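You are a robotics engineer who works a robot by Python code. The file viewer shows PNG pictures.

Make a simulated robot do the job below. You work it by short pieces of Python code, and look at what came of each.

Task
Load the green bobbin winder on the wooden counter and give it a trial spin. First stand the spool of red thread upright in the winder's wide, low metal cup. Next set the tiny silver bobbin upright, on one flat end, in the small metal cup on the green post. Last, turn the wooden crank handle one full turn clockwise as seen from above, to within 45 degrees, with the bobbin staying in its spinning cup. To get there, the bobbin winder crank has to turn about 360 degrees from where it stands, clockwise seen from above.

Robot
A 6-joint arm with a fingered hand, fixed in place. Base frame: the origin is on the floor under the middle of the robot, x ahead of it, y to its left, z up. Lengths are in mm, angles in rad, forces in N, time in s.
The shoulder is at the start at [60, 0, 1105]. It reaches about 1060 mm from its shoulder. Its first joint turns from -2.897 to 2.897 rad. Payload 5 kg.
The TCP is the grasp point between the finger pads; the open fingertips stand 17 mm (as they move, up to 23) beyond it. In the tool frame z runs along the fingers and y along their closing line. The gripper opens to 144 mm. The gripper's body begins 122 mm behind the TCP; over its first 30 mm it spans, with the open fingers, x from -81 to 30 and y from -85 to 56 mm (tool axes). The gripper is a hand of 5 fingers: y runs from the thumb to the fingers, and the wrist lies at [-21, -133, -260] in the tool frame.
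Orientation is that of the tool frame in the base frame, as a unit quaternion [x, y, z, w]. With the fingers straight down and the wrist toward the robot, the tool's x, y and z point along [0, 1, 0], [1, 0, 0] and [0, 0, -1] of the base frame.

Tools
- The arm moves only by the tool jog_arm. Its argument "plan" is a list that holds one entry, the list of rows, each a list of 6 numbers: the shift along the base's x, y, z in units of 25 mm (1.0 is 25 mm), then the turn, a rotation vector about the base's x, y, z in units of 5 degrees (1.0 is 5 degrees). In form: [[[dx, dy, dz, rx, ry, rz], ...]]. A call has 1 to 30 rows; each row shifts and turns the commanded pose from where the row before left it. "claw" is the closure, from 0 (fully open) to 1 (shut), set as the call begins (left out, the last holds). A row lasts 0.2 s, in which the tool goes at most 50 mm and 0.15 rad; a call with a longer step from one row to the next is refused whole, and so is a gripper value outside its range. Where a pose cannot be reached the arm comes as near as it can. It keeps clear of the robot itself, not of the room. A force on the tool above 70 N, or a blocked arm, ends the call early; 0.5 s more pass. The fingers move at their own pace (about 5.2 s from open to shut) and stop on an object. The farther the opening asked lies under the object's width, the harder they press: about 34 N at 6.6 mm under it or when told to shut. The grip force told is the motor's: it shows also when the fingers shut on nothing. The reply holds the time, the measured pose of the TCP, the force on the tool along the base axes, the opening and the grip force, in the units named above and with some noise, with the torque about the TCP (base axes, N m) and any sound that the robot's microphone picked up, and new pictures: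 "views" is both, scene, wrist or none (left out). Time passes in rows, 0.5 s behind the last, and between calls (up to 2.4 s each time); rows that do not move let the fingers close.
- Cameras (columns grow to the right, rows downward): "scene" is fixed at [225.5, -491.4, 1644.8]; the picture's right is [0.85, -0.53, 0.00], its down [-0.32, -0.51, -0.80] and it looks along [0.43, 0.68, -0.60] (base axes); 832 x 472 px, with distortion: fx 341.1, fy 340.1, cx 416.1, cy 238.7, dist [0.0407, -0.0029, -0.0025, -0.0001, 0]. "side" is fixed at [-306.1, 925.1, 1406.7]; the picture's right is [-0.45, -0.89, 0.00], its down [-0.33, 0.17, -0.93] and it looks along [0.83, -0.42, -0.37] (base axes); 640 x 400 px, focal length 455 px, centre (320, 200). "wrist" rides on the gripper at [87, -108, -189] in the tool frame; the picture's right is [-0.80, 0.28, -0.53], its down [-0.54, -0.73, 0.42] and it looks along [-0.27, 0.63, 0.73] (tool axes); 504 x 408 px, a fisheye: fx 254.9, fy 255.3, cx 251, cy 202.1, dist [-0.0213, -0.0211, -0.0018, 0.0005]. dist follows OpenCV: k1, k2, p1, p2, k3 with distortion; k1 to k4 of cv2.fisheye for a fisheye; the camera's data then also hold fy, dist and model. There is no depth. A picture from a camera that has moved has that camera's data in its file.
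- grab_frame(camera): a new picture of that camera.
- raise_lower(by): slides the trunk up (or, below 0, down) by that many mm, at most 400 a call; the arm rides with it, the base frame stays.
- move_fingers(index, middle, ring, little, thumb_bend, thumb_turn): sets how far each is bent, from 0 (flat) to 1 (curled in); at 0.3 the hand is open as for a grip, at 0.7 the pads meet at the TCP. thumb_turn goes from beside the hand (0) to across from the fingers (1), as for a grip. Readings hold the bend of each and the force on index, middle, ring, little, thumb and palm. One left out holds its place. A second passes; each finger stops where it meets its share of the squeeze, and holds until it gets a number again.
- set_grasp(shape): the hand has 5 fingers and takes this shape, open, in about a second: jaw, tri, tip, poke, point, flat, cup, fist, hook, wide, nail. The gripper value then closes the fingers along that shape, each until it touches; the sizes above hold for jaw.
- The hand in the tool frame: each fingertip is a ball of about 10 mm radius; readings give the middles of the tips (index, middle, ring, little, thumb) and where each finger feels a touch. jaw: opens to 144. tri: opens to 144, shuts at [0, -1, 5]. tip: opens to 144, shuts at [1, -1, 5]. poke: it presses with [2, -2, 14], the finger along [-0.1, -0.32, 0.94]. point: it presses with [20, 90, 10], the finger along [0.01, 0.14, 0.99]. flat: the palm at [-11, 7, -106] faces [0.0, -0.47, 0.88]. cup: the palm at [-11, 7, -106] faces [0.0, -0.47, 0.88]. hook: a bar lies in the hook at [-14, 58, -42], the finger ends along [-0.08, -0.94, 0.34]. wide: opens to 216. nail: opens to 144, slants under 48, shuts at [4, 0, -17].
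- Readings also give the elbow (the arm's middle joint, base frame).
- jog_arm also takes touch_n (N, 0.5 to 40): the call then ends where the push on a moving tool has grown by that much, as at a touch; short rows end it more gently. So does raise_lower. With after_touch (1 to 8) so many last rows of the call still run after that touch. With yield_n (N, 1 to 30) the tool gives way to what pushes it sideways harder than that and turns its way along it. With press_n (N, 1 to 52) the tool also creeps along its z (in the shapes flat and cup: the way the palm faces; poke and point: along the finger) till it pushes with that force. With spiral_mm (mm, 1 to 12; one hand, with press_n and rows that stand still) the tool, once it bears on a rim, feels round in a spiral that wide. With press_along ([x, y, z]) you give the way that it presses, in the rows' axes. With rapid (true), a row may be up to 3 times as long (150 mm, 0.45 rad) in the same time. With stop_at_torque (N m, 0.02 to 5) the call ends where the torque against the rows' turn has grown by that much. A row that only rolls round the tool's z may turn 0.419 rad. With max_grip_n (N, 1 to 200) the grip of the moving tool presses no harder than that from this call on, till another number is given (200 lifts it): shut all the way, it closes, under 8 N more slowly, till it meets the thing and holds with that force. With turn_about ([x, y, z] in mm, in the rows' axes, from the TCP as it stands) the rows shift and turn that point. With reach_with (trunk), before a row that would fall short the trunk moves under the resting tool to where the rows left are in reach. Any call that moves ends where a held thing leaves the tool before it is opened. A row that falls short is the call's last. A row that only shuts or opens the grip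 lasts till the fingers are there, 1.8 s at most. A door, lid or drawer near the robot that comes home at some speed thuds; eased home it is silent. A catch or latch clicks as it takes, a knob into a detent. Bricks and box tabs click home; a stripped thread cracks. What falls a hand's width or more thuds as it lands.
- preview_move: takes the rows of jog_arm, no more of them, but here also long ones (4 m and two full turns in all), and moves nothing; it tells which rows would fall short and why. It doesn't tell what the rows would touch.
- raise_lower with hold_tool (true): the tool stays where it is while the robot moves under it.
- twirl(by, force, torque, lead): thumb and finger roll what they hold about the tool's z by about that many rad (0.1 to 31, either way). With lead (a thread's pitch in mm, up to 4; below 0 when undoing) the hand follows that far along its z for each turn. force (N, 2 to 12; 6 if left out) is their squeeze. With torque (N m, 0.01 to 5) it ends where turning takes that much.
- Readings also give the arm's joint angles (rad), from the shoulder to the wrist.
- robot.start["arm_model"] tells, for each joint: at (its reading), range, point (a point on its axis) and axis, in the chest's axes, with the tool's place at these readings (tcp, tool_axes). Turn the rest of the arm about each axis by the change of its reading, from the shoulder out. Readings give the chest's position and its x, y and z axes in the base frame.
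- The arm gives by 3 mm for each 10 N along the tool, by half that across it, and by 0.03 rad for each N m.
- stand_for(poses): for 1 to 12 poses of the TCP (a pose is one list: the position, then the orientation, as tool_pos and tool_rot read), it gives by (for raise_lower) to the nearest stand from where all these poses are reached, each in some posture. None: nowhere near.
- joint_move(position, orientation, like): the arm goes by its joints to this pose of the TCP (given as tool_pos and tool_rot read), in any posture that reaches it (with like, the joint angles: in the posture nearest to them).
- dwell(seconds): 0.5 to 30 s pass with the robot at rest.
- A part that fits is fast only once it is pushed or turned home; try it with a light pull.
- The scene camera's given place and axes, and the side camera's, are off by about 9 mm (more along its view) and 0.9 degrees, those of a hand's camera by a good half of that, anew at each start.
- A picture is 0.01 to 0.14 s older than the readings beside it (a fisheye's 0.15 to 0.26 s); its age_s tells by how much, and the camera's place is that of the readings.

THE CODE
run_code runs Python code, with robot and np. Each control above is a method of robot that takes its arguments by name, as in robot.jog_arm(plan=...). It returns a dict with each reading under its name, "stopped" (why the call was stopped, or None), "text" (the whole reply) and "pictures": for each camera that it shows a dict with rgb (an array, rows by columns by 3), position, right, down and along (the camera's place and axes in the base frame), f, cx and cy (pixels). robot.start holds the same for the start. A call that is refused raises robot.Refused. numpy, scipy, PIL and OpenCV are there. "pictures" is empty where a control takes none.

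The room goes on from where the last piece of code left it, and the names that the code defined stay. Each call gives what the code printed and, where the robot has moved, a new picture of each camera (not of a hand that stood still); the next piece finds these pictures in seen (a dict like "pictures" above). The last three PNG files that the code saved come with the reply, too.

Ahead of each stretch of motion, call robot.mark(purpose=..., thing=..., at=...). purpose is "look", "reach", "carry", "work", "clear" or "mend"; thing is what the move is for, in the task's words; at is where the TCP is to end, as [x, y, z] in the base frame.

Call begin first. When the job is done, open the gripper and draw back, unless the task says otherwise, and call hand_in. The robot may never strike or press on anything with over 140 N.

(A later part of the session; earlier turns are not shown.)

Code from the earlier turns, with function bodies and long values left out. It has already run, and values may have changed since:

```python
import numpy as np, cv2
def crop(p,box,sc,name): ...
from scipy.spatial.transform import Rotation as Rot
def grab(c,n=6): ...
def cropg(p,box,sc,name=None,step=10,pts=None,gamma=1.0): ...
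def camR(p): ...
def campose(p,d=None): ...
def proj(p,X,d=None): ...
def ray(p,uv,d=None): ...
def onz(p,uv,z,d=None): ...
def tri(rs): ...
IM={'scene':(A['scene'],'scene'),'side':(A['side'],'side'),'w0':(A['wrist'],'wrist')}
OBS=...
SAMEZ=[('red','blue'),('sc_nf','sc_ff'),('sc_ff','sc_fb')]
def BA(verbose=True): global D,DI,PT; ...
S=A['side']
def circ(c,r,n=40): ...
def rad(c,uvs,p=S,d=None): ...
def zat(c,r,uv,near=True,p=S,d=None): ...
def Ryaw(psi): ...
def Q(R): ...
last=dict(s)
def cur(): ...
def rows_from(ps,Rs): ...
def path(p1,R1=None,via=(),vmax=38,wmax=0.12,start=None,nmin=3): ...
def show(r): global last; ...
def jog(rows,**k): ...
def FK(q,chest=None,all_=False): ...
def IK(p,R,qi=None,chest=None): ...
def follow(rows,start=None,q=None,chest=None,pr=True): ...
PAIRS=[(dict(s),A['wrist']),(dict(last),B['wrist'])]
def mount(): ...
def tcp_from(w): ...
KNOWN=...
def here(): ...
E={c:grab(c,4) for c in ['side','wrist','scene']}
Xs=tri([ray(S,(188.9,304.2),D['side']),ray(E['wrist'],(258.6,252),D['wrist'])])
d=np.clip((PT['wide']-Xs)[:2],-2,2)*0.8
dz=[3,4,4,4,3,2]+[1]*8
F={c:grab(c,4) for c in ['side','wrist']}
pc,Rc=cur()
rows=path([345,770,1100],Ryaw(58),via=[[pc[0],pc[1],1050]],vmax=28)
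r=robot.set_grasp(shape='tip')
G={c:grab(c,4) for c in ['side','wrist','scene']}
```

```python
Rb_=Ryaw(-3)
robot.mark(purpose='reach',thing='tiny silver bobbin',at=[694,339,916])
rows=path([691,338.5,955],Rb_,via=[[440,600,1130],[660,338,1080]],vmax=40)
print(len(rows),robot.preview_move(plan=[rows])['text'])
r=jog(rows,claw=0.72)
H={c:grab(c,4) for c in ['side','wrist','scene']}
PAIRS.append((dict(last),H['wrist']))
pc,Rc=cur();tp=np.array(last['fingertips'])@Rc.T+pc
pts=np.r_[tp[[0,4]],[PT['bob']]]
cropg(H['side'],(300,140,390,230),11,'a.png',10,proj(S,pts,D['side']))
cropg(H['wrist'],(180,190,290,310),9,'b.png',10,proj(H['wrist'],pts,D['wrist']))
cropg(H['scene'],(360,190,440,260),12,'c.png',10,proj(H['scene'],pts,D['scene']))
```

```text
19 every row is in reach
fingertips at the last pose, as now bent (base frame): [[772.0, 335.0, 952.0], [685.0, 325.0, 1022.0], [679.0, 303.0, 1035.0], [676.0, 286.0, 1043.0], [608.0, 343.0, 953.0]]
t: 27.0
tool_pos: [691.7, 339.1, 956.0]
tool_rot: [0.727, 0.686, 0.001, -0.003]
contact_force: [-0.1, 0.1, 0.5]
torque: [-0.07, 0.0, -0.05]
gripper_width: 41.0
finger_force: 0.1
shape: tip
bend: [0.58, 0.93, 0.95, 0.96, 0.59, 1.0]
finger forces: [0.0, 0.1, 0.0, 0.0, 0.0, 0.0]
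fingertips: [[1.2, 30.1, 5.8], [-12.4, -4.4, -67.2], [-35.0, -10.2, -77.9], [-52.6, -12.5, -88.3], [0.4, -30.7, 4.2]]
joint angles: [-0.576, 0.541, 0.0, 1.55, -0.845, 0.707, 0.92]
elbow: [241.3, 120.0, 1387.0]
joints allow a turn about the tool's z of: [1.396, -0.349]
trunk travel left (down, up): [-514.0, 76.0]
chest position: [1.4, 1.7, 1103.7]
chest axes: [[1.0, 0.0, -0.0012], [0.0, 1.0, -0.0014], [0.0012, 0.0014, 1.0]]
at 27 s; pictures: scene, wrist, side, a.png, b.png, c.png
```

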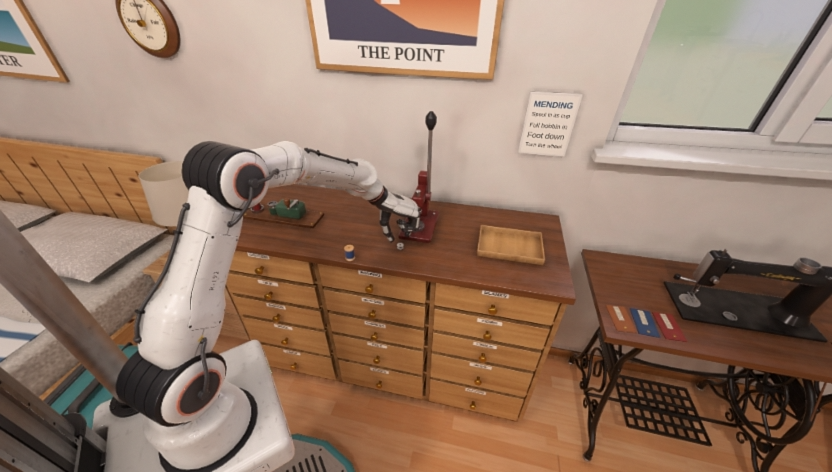

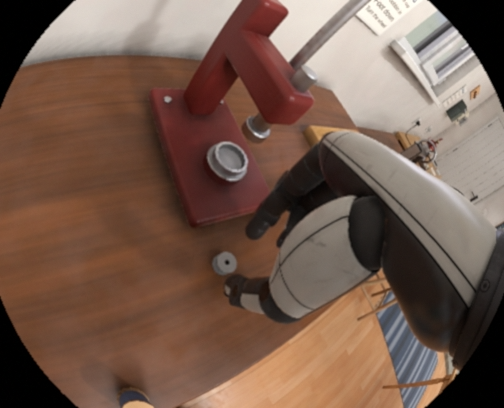

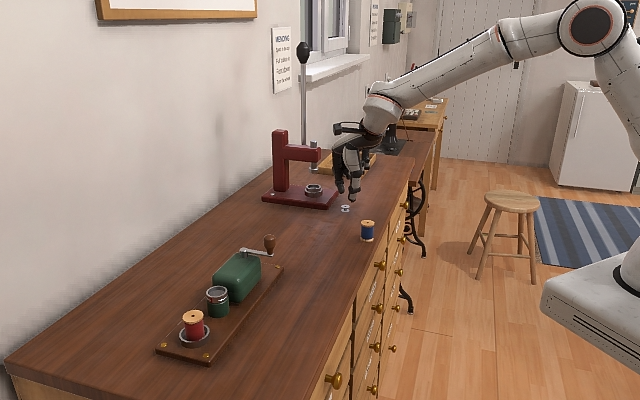

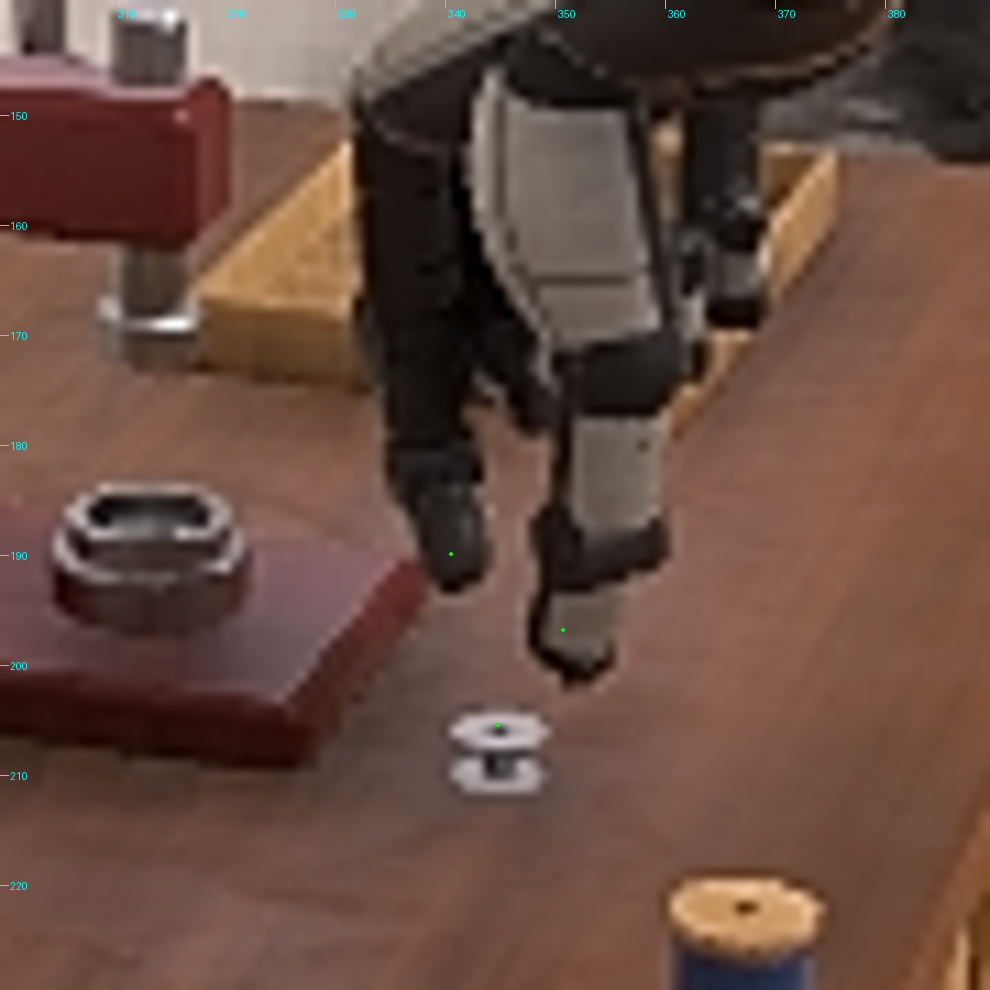

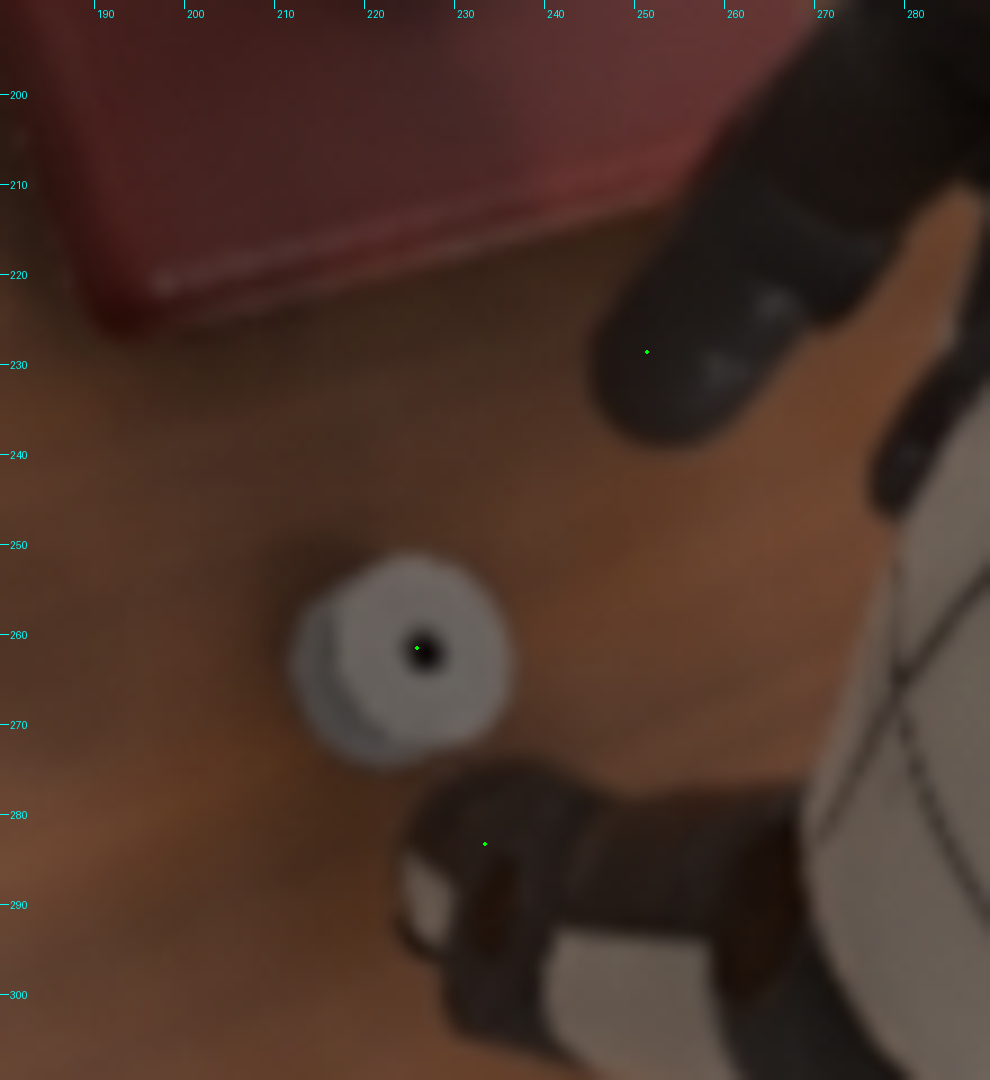

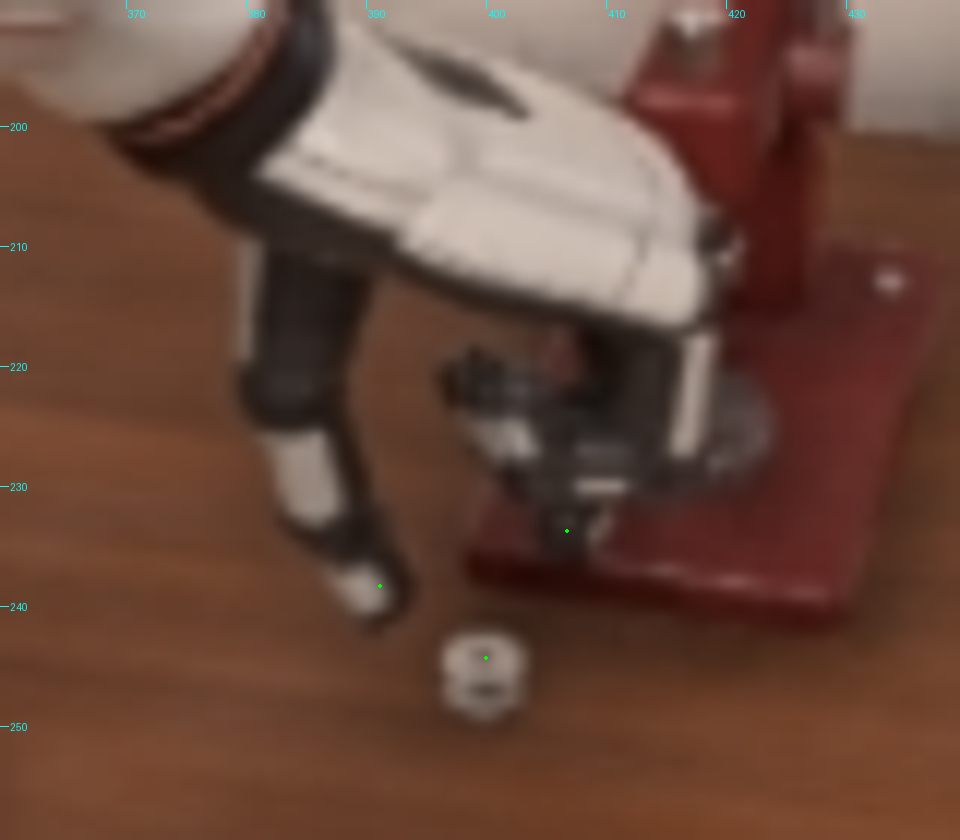

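```python
IM['wH']=(H['wrist'],'wrist');OBS['bob']['wH']=(226.6,262.0);OBS['pscrew']['wH']=(167.5,99.3)
ph,Rh=tcp_from(H['wrist']);print(ph,Rot.from_matrix(Rh@Rc.T).as_rotvec(),mount()[1])
tph=np.array(last['fingertips'])@Rh.T+ph
print(proj(H['wrist'],tph[[0,4]],D['wrist']))
KNOWN+=[('wH',tph[0],(253.8,230.2),1),('side',tp[0],(340.6,189.8),.6),('side',tp[4],(351.3,196.8),.6),('scene',tp[4],(390.7,238.4),.6)]
BA(False);print(PT['bob'],D['wrist'])
for z in (910,912,914):
    X=onz(H['wrist'],(226.6,262),z,D['wrist']);print(X.round(1),(Rh.T@(X-ph)).round(1),rad(X,[(225,251),(236.5,263),(228,272.7),(216.5,261)],H['wrist'],D['wrist']))
for r_,w in PAIRS: 
    a,b=tcp_from(w);fk=FK(np.array(r_['joint angles']),[0,0,0]);ca=np.array(r_['chest axes']).T
    print((a-r_['tool_pos']).round(1),(ca@fk[0]+r_['chest position']-r_['tool_pos']).round(1))
X=PT['bob']
cropg(H['wrist'],(205,243,245,283),24,'a.png',5,np.r_[proj(H['wrist'],circ(X,11),DI['wH']),proj(H['wrist'],circ(X-[0,0,12],11),DI['wH'])],gamma=0.6)
```

```text
[691.03766379 336.99445968 955.98021217] [-0.00256659 -0.00139636 -0.00019554] [  87.04102077 -108.52576538 -189.49430339]
[[253.00277758 230.14503347]
 [235.16650147 284.94938216]]
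[693.95385672 339.28331681 913.93718192] [ 2.80624803e-01  7.19329052e-01  1.71038820e+00 -2.59906197e-04
  4.38382010e-03 -1.94827527e-03]
[695.7 337.2 910. ] [ 0.4  4.7 46. ] [12.3, 12.1, 11.7, 11.9]
[694.8 338.  912. ] [ 1.1  3.8 44. ] [12.1, 12.0, 11.6, 11.8]
[693.9 338.8 914. ] [ 1.8  2.8 42. ] [12.0, 11.9, 11.5, 11.7]
[-1.  -0.5  0.1] [-1.4  0.3  1.2]
[ 0.5  0.5 -1. ] [-0.3  0.4  2.6]
[0.1 0.1 1.2] [-1.2 -0.9  2. ]
[-0.7  0.8 -0.1] [-1.5  0.6  1.4]
[-2.1  1.   1.5] [-1.7 -0.6  2.5]
[-0.7 -1.7  0.4] [-1.1 -2.1  1.4]
[-0.7 -2.1 -0. ] [-0.8 -1.4  0.2]
at 27 s; pictures: a.png
```

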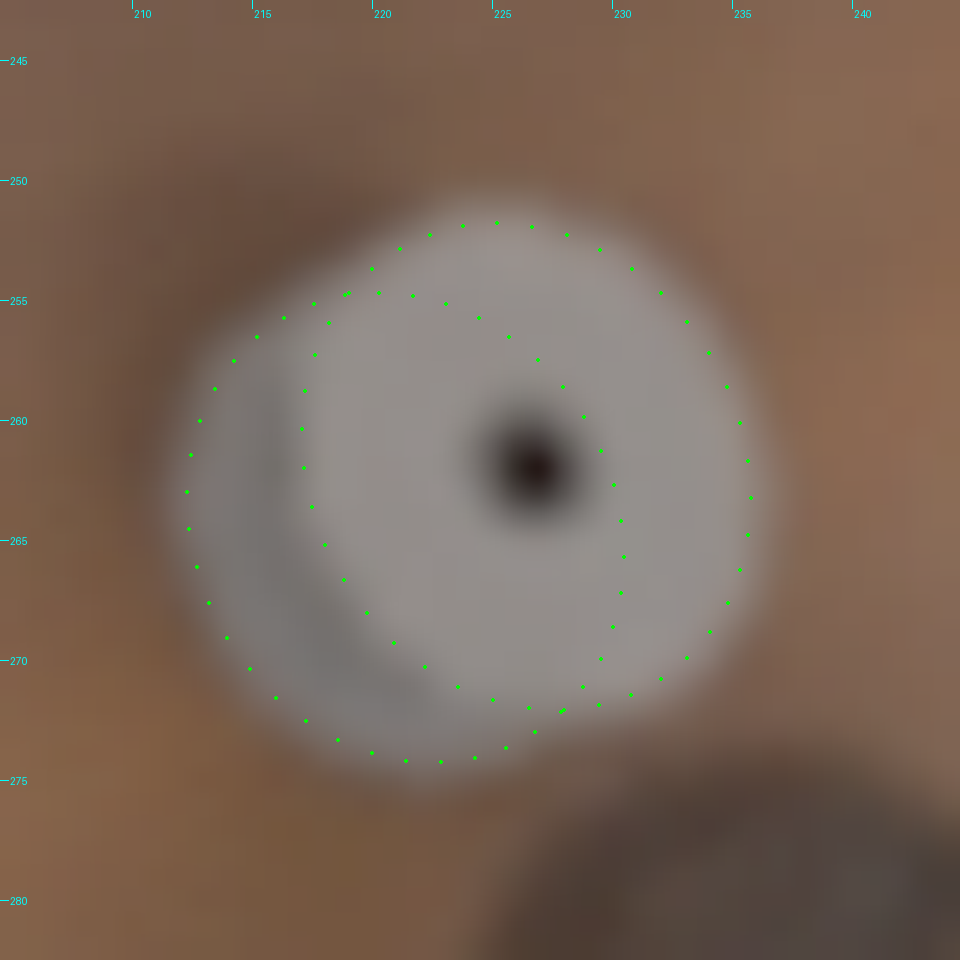

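```python
d=Rh@np.array([0.7,3.5,0]);d[2]=917.3-956
dz=np.array([3,5,5,5,5,5,4,3,2,1.7]);w=np.array([1,2,2,2,1,0,0,0,0,0])/8
rows=[[float(d[0]*a/25),float(d[1]*a/25),float(-z/25),0,0,0] for a,z in zip(w,dz)]
r=jog(rows,claw=0.75,touch_n=2.5)
I={c:grab(c,4) for c in ['side','wrist','scene']}
PAIRS.append((dict(last),I['wrist']))
pi_,Ri=tcp_from(I['wrist']);print(pi_);tp=np.array(last['fingertips'])@Ri.T+pi_
pts=np.r_[tp[[0,4]],[tp[[0,4]].mean(0)]]
cropg(I['side'],(325,180,370,225),22,'a.png',10,proj(S,pts,D['side']))
cropg(I['wrist'],(210,215,280,295),13,'b.png',5,proj(I['wrist'],pts,D['wrist']),gamma=.6)
cropg(I['scene'],(375,225,425,265),20,'c.png',10,proj(H['scene'],pts,D['scene']))
```

```text
t: 30.0
tool_pos: [695.1, 338.6, 918.5]
tool_rot: [0.727, 0.686, 0.001, -0.002]
contact_force: [0.5, 0.2, 0.9]
torque: [0.0, -0.02, -0.01]
gripper_width: 33.8
finger_force: 0.0
shape: tip
bend: [0.59, 0.93, 0.95, 0.96, 0.61, 1.0]
finger forces: [1.3, 0.0, 0.0, 0.0, 0.0, 0.1]
fingertips: [[0.4, 28.7, 5.8], [-12.4, -4.4, -67.2], [-35.0, -10.2, -77.9], [-52.6, -12.5, -88.3], [0.3, -28.5, 5.4]]
touch: [[4.0, 30.1, 17.9], -, -, -, -]
joint angles: [-0.572, 0.599, 0.0, 1.562, -0.897, 0.644, 1.016]
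elbow: [256.2, 122.8, 1377.4]
joints allow a turn about the tool's z of: [1.396, -0.349]
trunk travel left (down, up): [-514.0, 76.0]
chest position: [1.4, 1.7, 1103.7]
chest axes: [[1.0, 0.0, -0.0011], [0.0, 1.0, -0.0014], [0.0011, 0.0014, 1.0]]
stopped in row 10: the force on the tool changed by as much as was asked; the commanded pose now lies on the row's line, as far along as the tool got
[695.0823278  337.01792962 917.92862551]
at 30 s; pictures: scene, wrist, side, a.png, b.png, c.png
```

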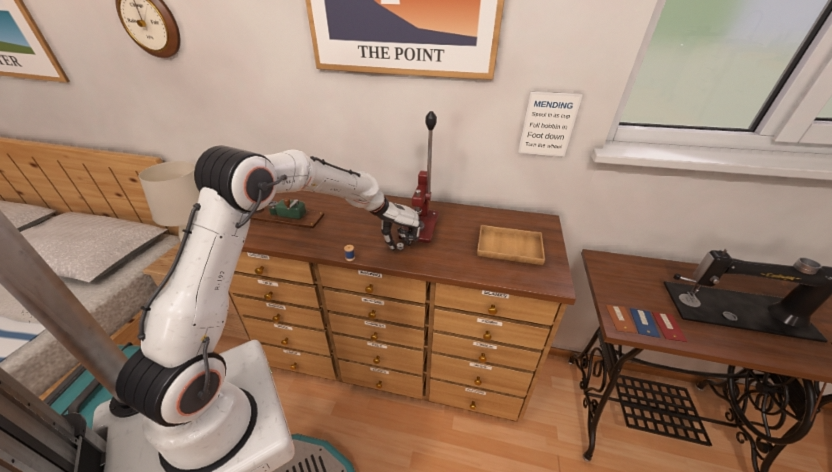

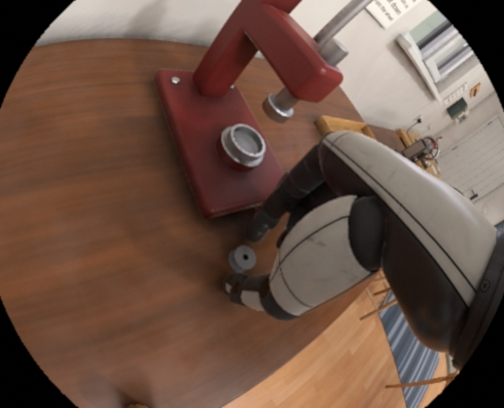

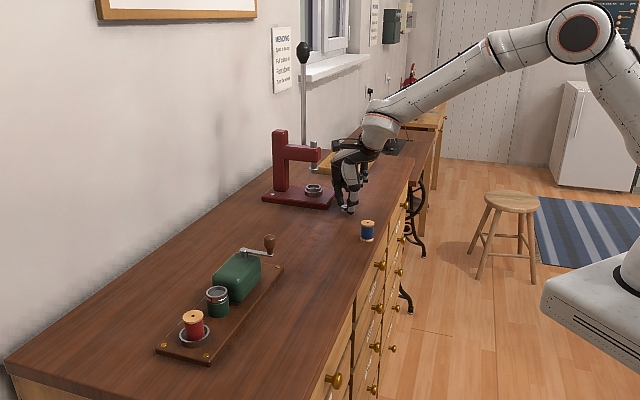

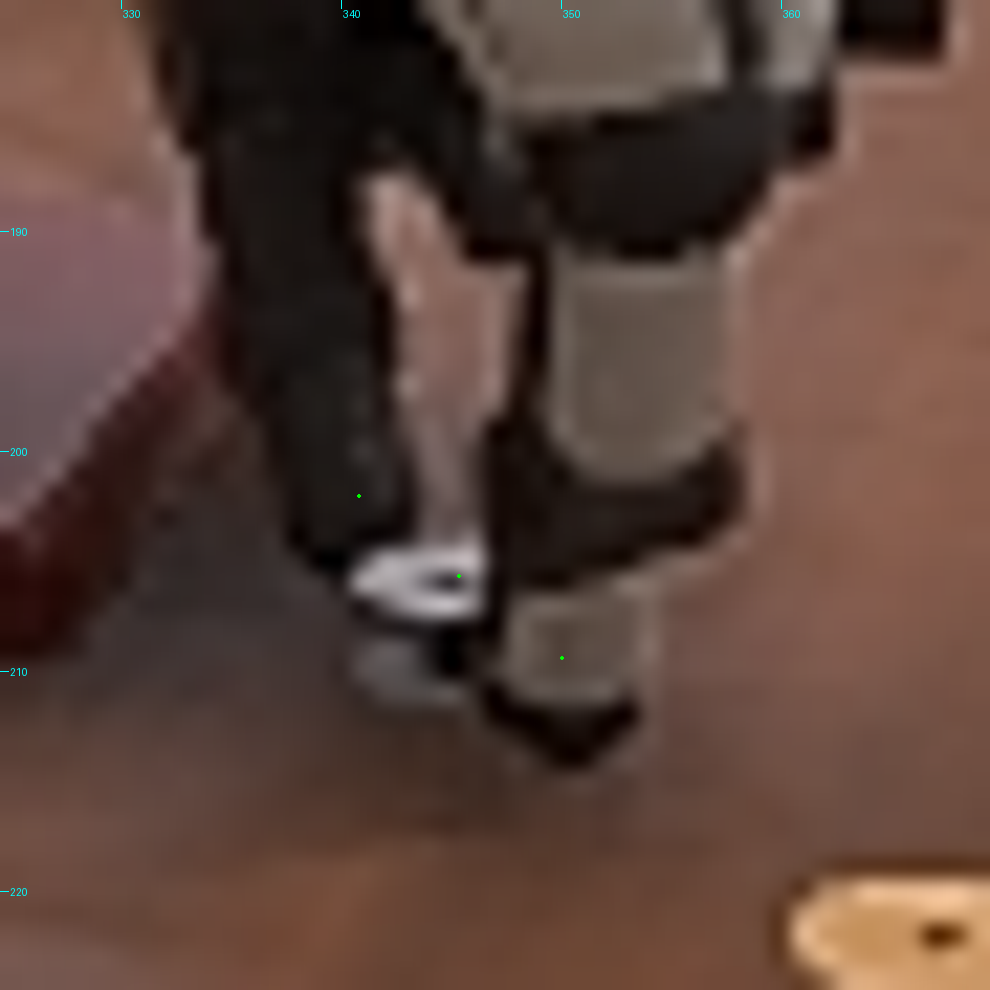

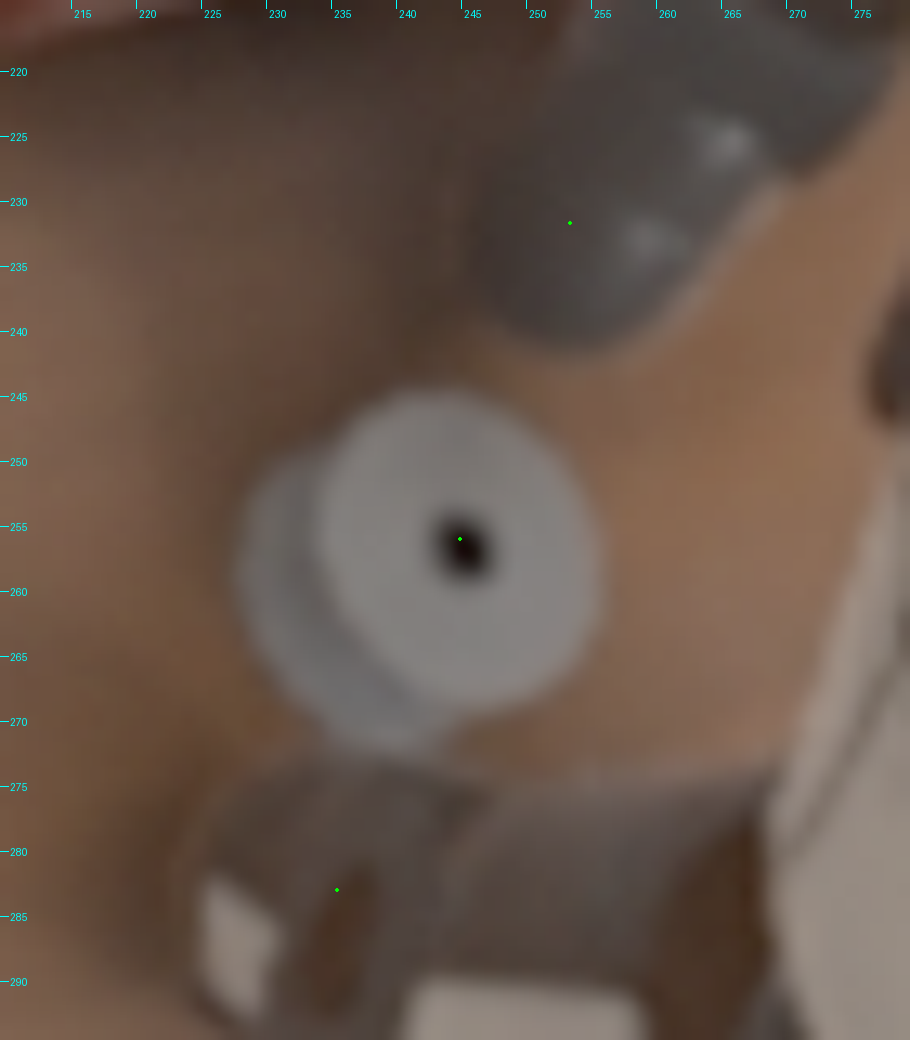

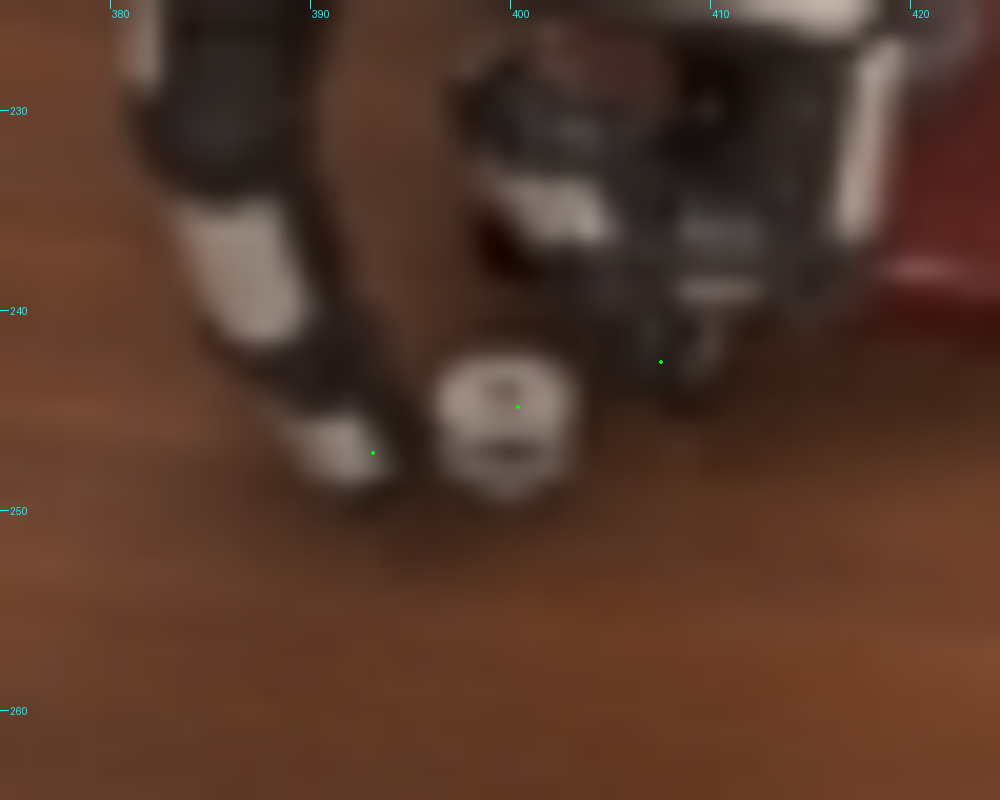

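```python
r=jog([[0,0,0.02,0,0,0]]+[[0]*6]*5,claw=1.0,max_grip_n=6)
J={c:grab(c,4) for c in ['side','wrist','scene']}
pj,Rj=tcp_from(J['wrist']);print(pj);tp=np.array(last['fingertips'])@Rj.T+pj
pts=np.r_[tp[[0,4]],[tp[[0,4]].mean(0)]]
cropg(J['wrist'],(210,215,280,295),13,'b.png',5,proj(J['wrist'],pts,D['wrist']),gamma=.6)
cropg(J['scene'],(375,225,425,265),20,'c.png',10,proj(H['scene'],pts,D['scene']))
```

```text
t: 32.2
tool_pos: [695.3, 338.7, 919.0]
tool_rot: [0.727, 0.686, 0.001, -0.002]
contact_force: [0.4, -0.6, 2.4]
mean force: [0.38, -0.19, 2.44]
torque: [-0.01, -0.07, 0.03]
gripper_width: 14.4
finger_force: 6.1
shape: tip
bend: [0.64, 1.0, 1.0, 1.0, 0.65, 1.0]
finger forces: [8.6, 0.0, 0.1, 0.1, 6.6, 0.0]
fingertips: [[1.0, 19.2, 6.5], [-12.7, -3.9, -83.6], [-34.9, -7.5, -93.1], [-51.6, -6.4, -100.3], [0.1, -21.1, 4.4]]
touch: [[2.3, 14.7, 8.5], -, -, -, [0.5, -11.9, 5.1]]
joint angles: [-0.572, 0.597, 0.0, 1.562, -0.897, 0.644, 1.016]
elbow: [252.5, 125.6, 1374.2]
joints allow a turn about the tool's z of: [1.396, -0.349]
trunk travel left (down, up): [-514.0, 76.0]
chest position: [1.4, 1.7, 1103.7]
chest axes: [[1.0, 0.0, -0.0011], [0.0, 1.0, -0.0014], [0.0011, 0.0014, 1.0]]
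[695.28500095 337.10380274 918.3973638 ]
at 32 s; pictures: scene, wrist, side, b.png, c.png
```

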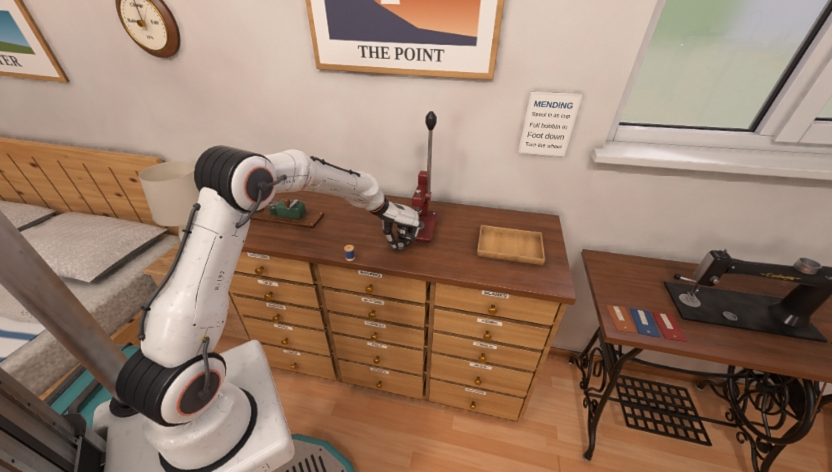

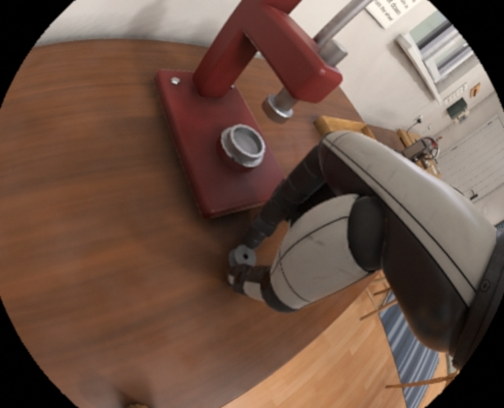

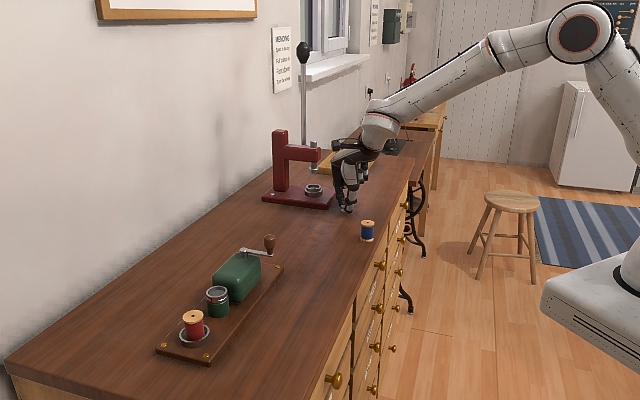

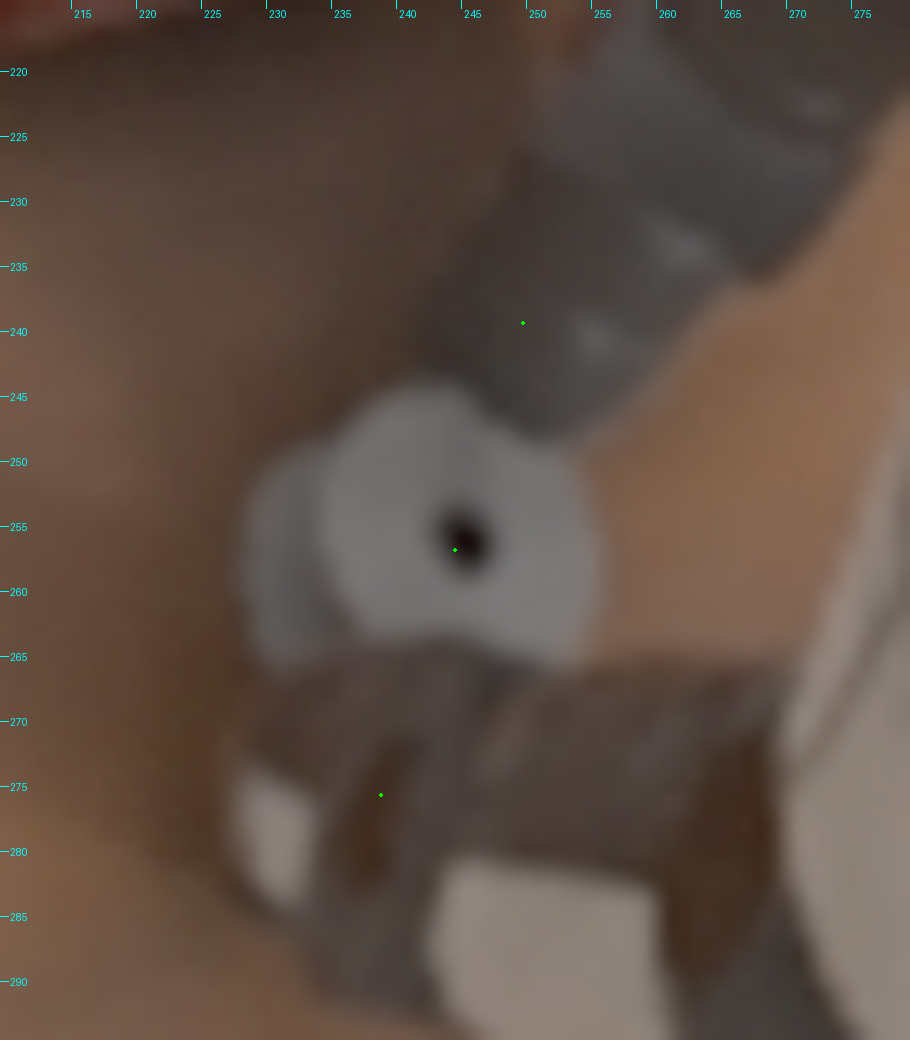

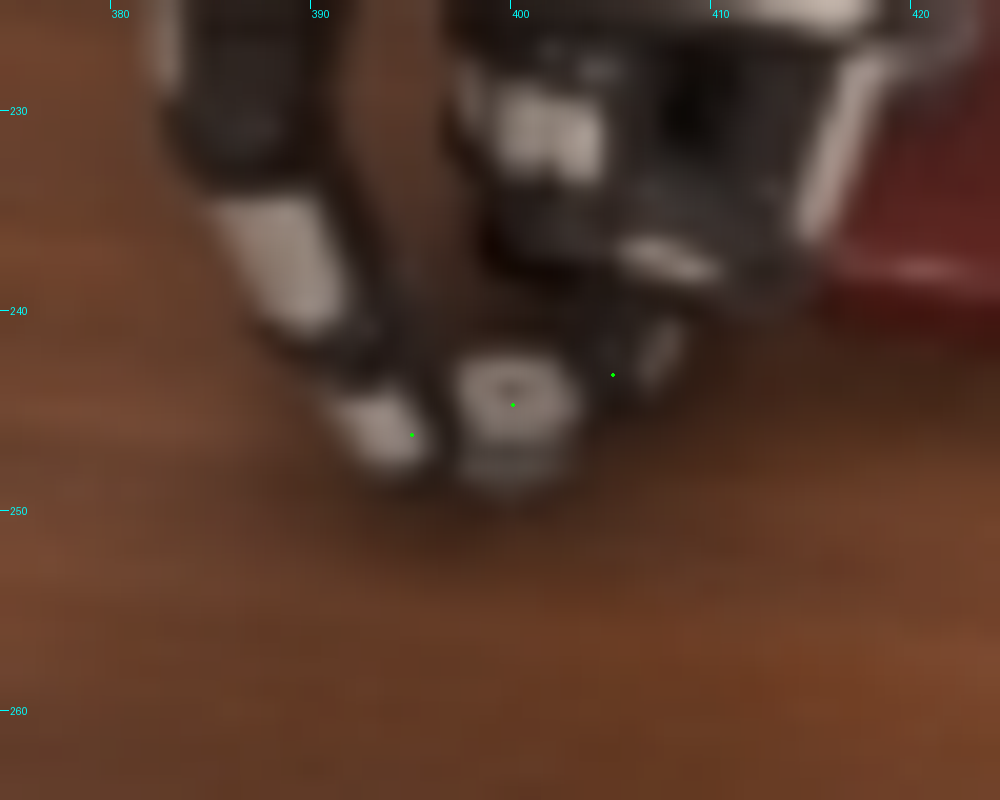

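```python
robot.mark(purpose='carry',thing='tiny silver bobbin into the small metal cup',at=[375.5,779,969])
r=jog([[0,0,z/25,0,0,0] for z in (2,5,8,8,7)])
K={c:grab(c,4) for c in ['side','wrist','scene']}
PAIRS.append((dict(last),K['wrist']))
cropg(K['wrist'],(210,215,280,295),13,'b.png',5,gamma=.6)
cropg(K['scene'],(375,215,425,255),20,'c.png',10)
Rp_=Ryaw(48)
rows=path([375.5,778.5,988],Rp_,via=[[665,335,1080],[385,770,1130],[375.5,778.5,1090]],vmax=34)
print(len(rows),robot.preview_move(plan=[rows])['text'])
p,R=cur()
for q in rows:
    p=p+25*np.array(q[:3]);R=Rot.from_rotvec(np.radians(5*np.array(q[3:]))).as_matrix()@R
    print(p.round(0),'knob',(R.T@(PT['knob']-p)).round(0),'press',(R.T@(PT['ph1']-p)).round(0))
```

```text
t: 33.7
tool_pos: [694.7, 337.8, 948.9]
tool_rot: [0.727, 0.686, 0.0, -0.001]
contact_force: [0.3, 0.5, -0.3]
torque: [0.02, 0.02, 0.0]
gripper_width: 14.3
finger_force: 6.6
shape: tip
bend: [0.64, 1.0, 1.0, 1.0, 0.65, 1.0]
finger forces: [6.5, 0.0, 0.0, 0.1, 6.5, 0.1]
fingertips: [[0.7, 19.6, 7.4], [-12.7, -3.9, -83.6], [-34.9, -7.5, -93.1], [-51.6, -6.4, -100.3], [0.1, -21.1, 4.4]]
touch: [[0.7, 10.5, 5.7], -, -, -, [-0.1, -11.0, 5.0]]
joint angles: [-0.572, 0.559, 0.0, 1.545, -0.853, 0.696, 0.934]
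elbow: [246.1, 119.6, 1383.1]
joints allow a turn about the tool's z of: [1.396, -0.349]
trunk travel left (down, up): [-514.0, 76.0]
chest position: [1.5, 1.8, 1103.7]
chest axes: [[1.0, 0.0, -0.0013], [0.0, 1.0, -0.0014], [0.0013, 0.0014, 1.0]]
22 every row is in reach
fingertips at the last pose, as now bent (base frame): [[387.0, 794.0, 980.0], [382.0, 768.0, 1070.0], [397.0, 751.0, 1080.0], [410.0, 739.0, 1087.0], [361.0, 764.0, 982.0]]
[693. 338. 957.] knob [ 313. -297.  -63.] press [  56.   76. -103.]
[686. 343. 973.] knob [ 315. -282.  -48.] press [ 50.  84. -87.]
[673. 356. 993.] knob [ 312. -257.  -28.] press [ 33.  99. -67.]
[ 655.  378. 1012.] knob [ 301. -226.   -9.] press [  5. 117. -48.]
[ 636.  401. 1027.] knob [ 286. -196.    7.] press [-26. 133. -33.]
[ 618.  427. 1040.] knob [ 267. -167.   19.] press [-60. 146. -20.]
[ 599.  453. 1050.] knob [ 245. -142.   29.] press [-96. 156. -10.]
[ 580.  479. 1059.] knob [ 221. -118.   38.] press [-133.  164.   -1.]
[ 561.  506. 1067.] knob [195. -98.  46.] press [-172.  167.    7.]
[ 542.  533. 1073.] knob [167. -80.  52.] press [-212.  168.   14.]
[ 523.  561. 1079.] knob [138. -65.  58.] press [-252.  165.   19.]
[ 504.  589. 1083.] knob [108. -53.  62.] press [-293.  158.   23.]
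[ 485.  617. 1086.] knob [ 77. -44.  65.] press [-333.  148.   26.]
[ 466.  645. 1088.] knob [ 45. -38.  67.] press [-374.  135.   28.]
[ 447.  673. 1087.] knob [ 13. -35.  66.] press [-413.  118.   28.]
[ 428.  701. 1085.] knob [-19. -36.  64.] press [-452.   97.   25.]
[ 410.  728. 1079.] knob [-51. -39.  57.] press [-489.   73.   19.]
[ 393.  754. 1065.] knob [-79. -45.  44.] press [-523.   47.    6.]
[ 380.  772. 1041.] knob [-99. -53.  20.] press [-547.   19.  -19.]
[ 376.  778. 1014.] knob [-104.  -58.   -7.] press [-553.   -3.  -45.]
[376. 778. 996.] knob [-103.  -60.  -25.] press [-554.  -17.  -63.]
[376. 778. 988.] knob [-103.  -61.  -33.] press [-554.  -24.  -71.]
at 34 s; pictures: scene, wrist, side, b.png, c.png
```

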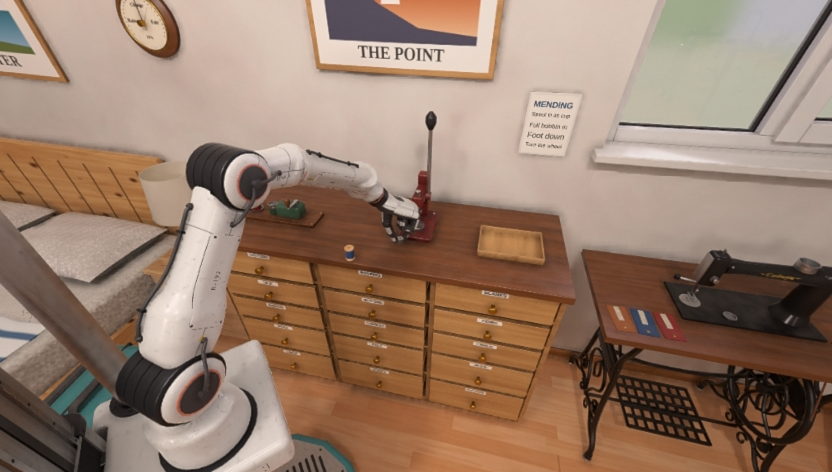

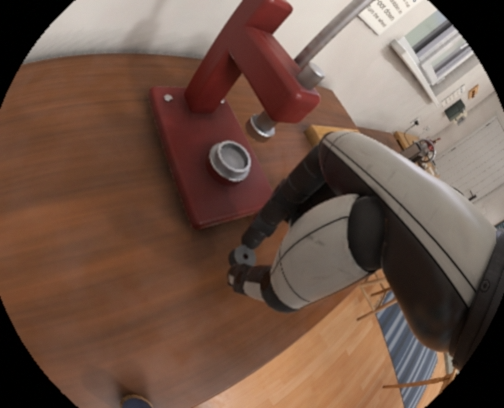

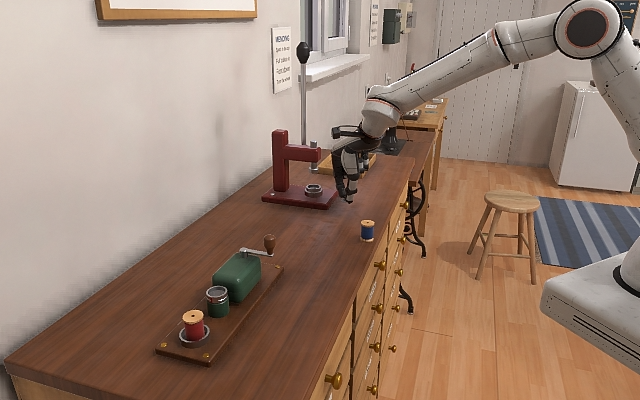

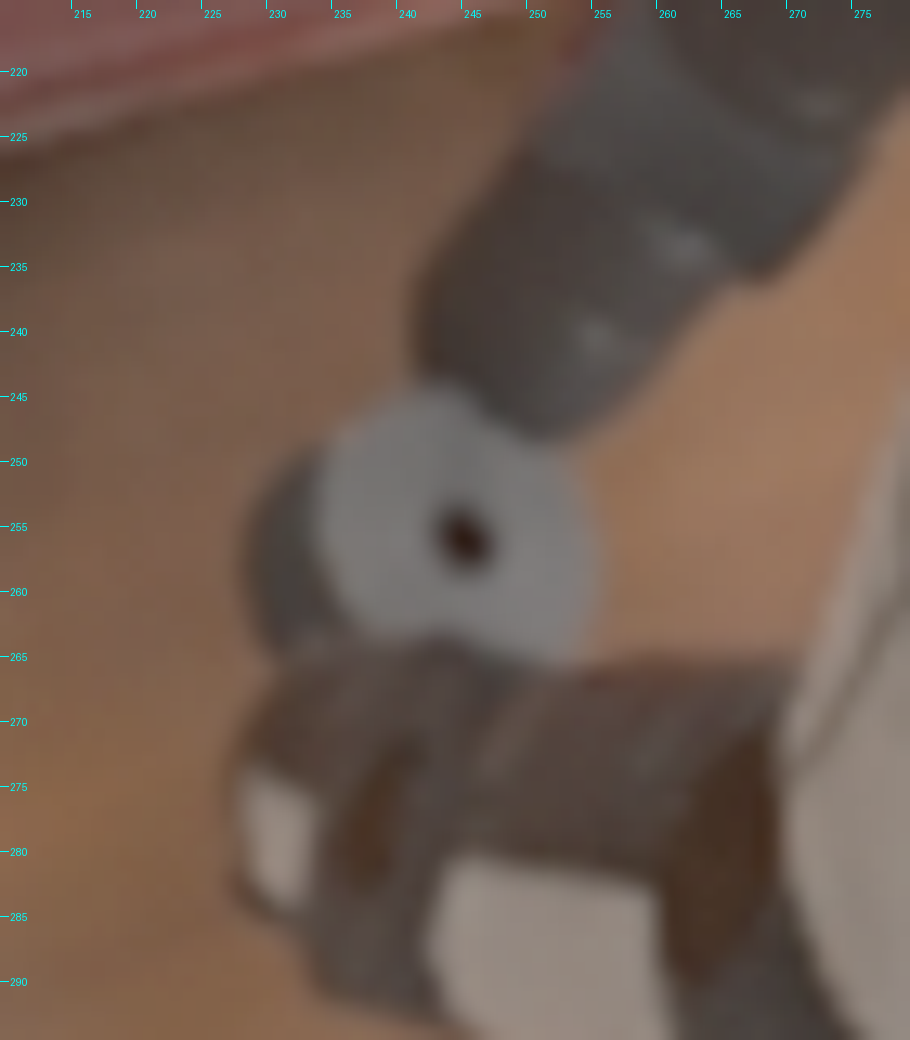

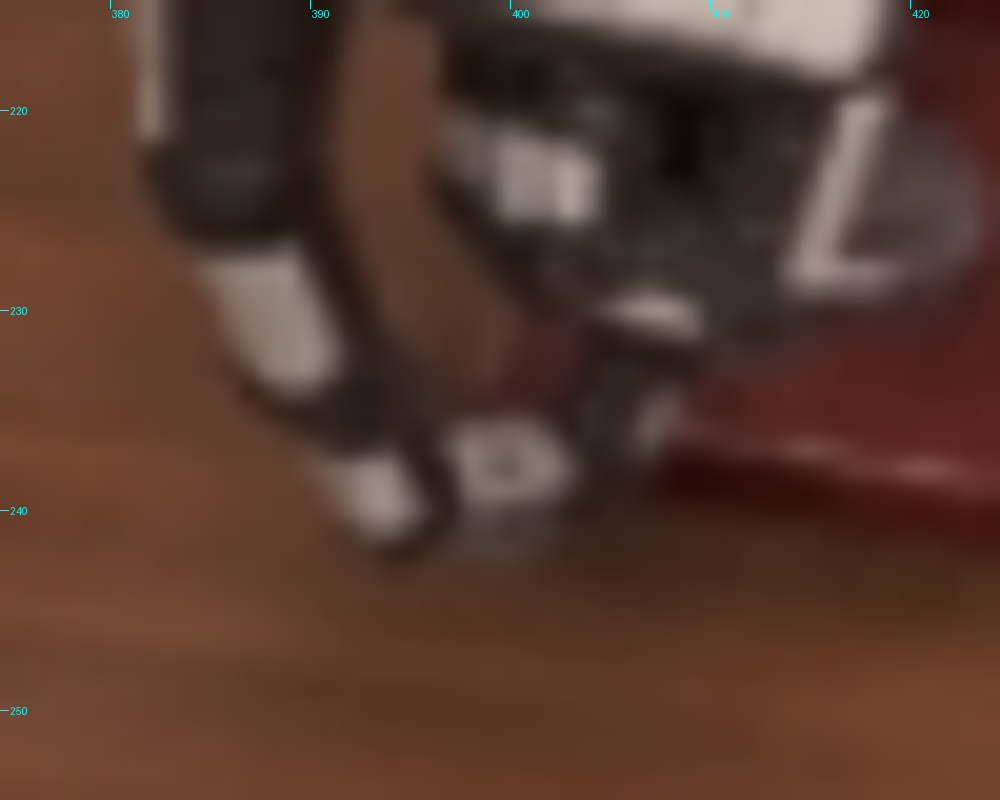

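```python
rows=path([375.8,778.8,986],Rp_,via=[[640,330,1065],[385,770,1130],[375.8,778.8,1090]],vmax=34)
r=jog(rows)
L={c:grab(c,4) for c in ['side','wrist','scene']}
PAIRS.append((dict(last),L['wrist']));print(tcp_from(L['wrist']))
cropg(L['side'],(185,255,245,315),16,'a.png',5,proj(S,circ(PT['small'],16.2),D['side']))
cropg(L['wrist'],(205,225,275,295),14,'b.png',5,proj(L['wrist'],circ(PT['small'],16.2),D['wrist']),gamma=.7)
cropg(L['scene'],(250,180,300,220),20,'c.png',5,proj(L['scene'],circ(PT['small'],16.2,16),D['scene']))
```

```text
t: 38.5
tool_pos: [374.6, 777.2, 985.4]
tool_rot: [0.356, 0.935, 0.001, -0.001]
contact_force: [-0.7, -0.6, 0.6]
torque: [0.02, 0.02, 0.03]
gripper_width: 14.3
finger_force: 5.9
shape: tip
bend: [0.64, 1.0, 1.0, 1.0, 0.66, 1.0]
finger forces: [6.4, 0.0, 0.1, 0.0, 6.5, 0.0]
fingertips: [[0.7, 19.6, 7.4], [-12.7, -3.9, -83.6], [-34.9, -7.5, -93.1], [-51.6, -6.4, -100.3], [0.1, -21.1, 4.4]]
touch: [[1.7, 11.0, 6.0], -, -, -, [-0.1, -12.2, 5.3]]
joint angles: [-1.218, 0.869, 0.0, 0.934, -0.553, 0.876, 0.318]
elbow: [160.2, 275.4, 1304.4]
joints allow a turn about the tool's z of: [0.524, -0.873]
trunk travel left (down, up): [-514.0, 76.0]
chest position: [0.4, 3.0, 1104.7]
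chest axes: [[1.0, 0.0001, -0.0005], [-0.0001, 1.0, -0.0026], [0.0005, 0.0026, 1.0]]
(array([374.66761844, 778.85082119, 984.90786241]), array([[-0.74688613,  0.66494002, -0.00398425],
       [ 0.66494151,  0.74689458,  0.00112878],
       [ 0.00372639, -0.00180622, -0.99999143]]))
at 38 s; pictures: scene, wrist, side, a.png, b.png, c.png
```

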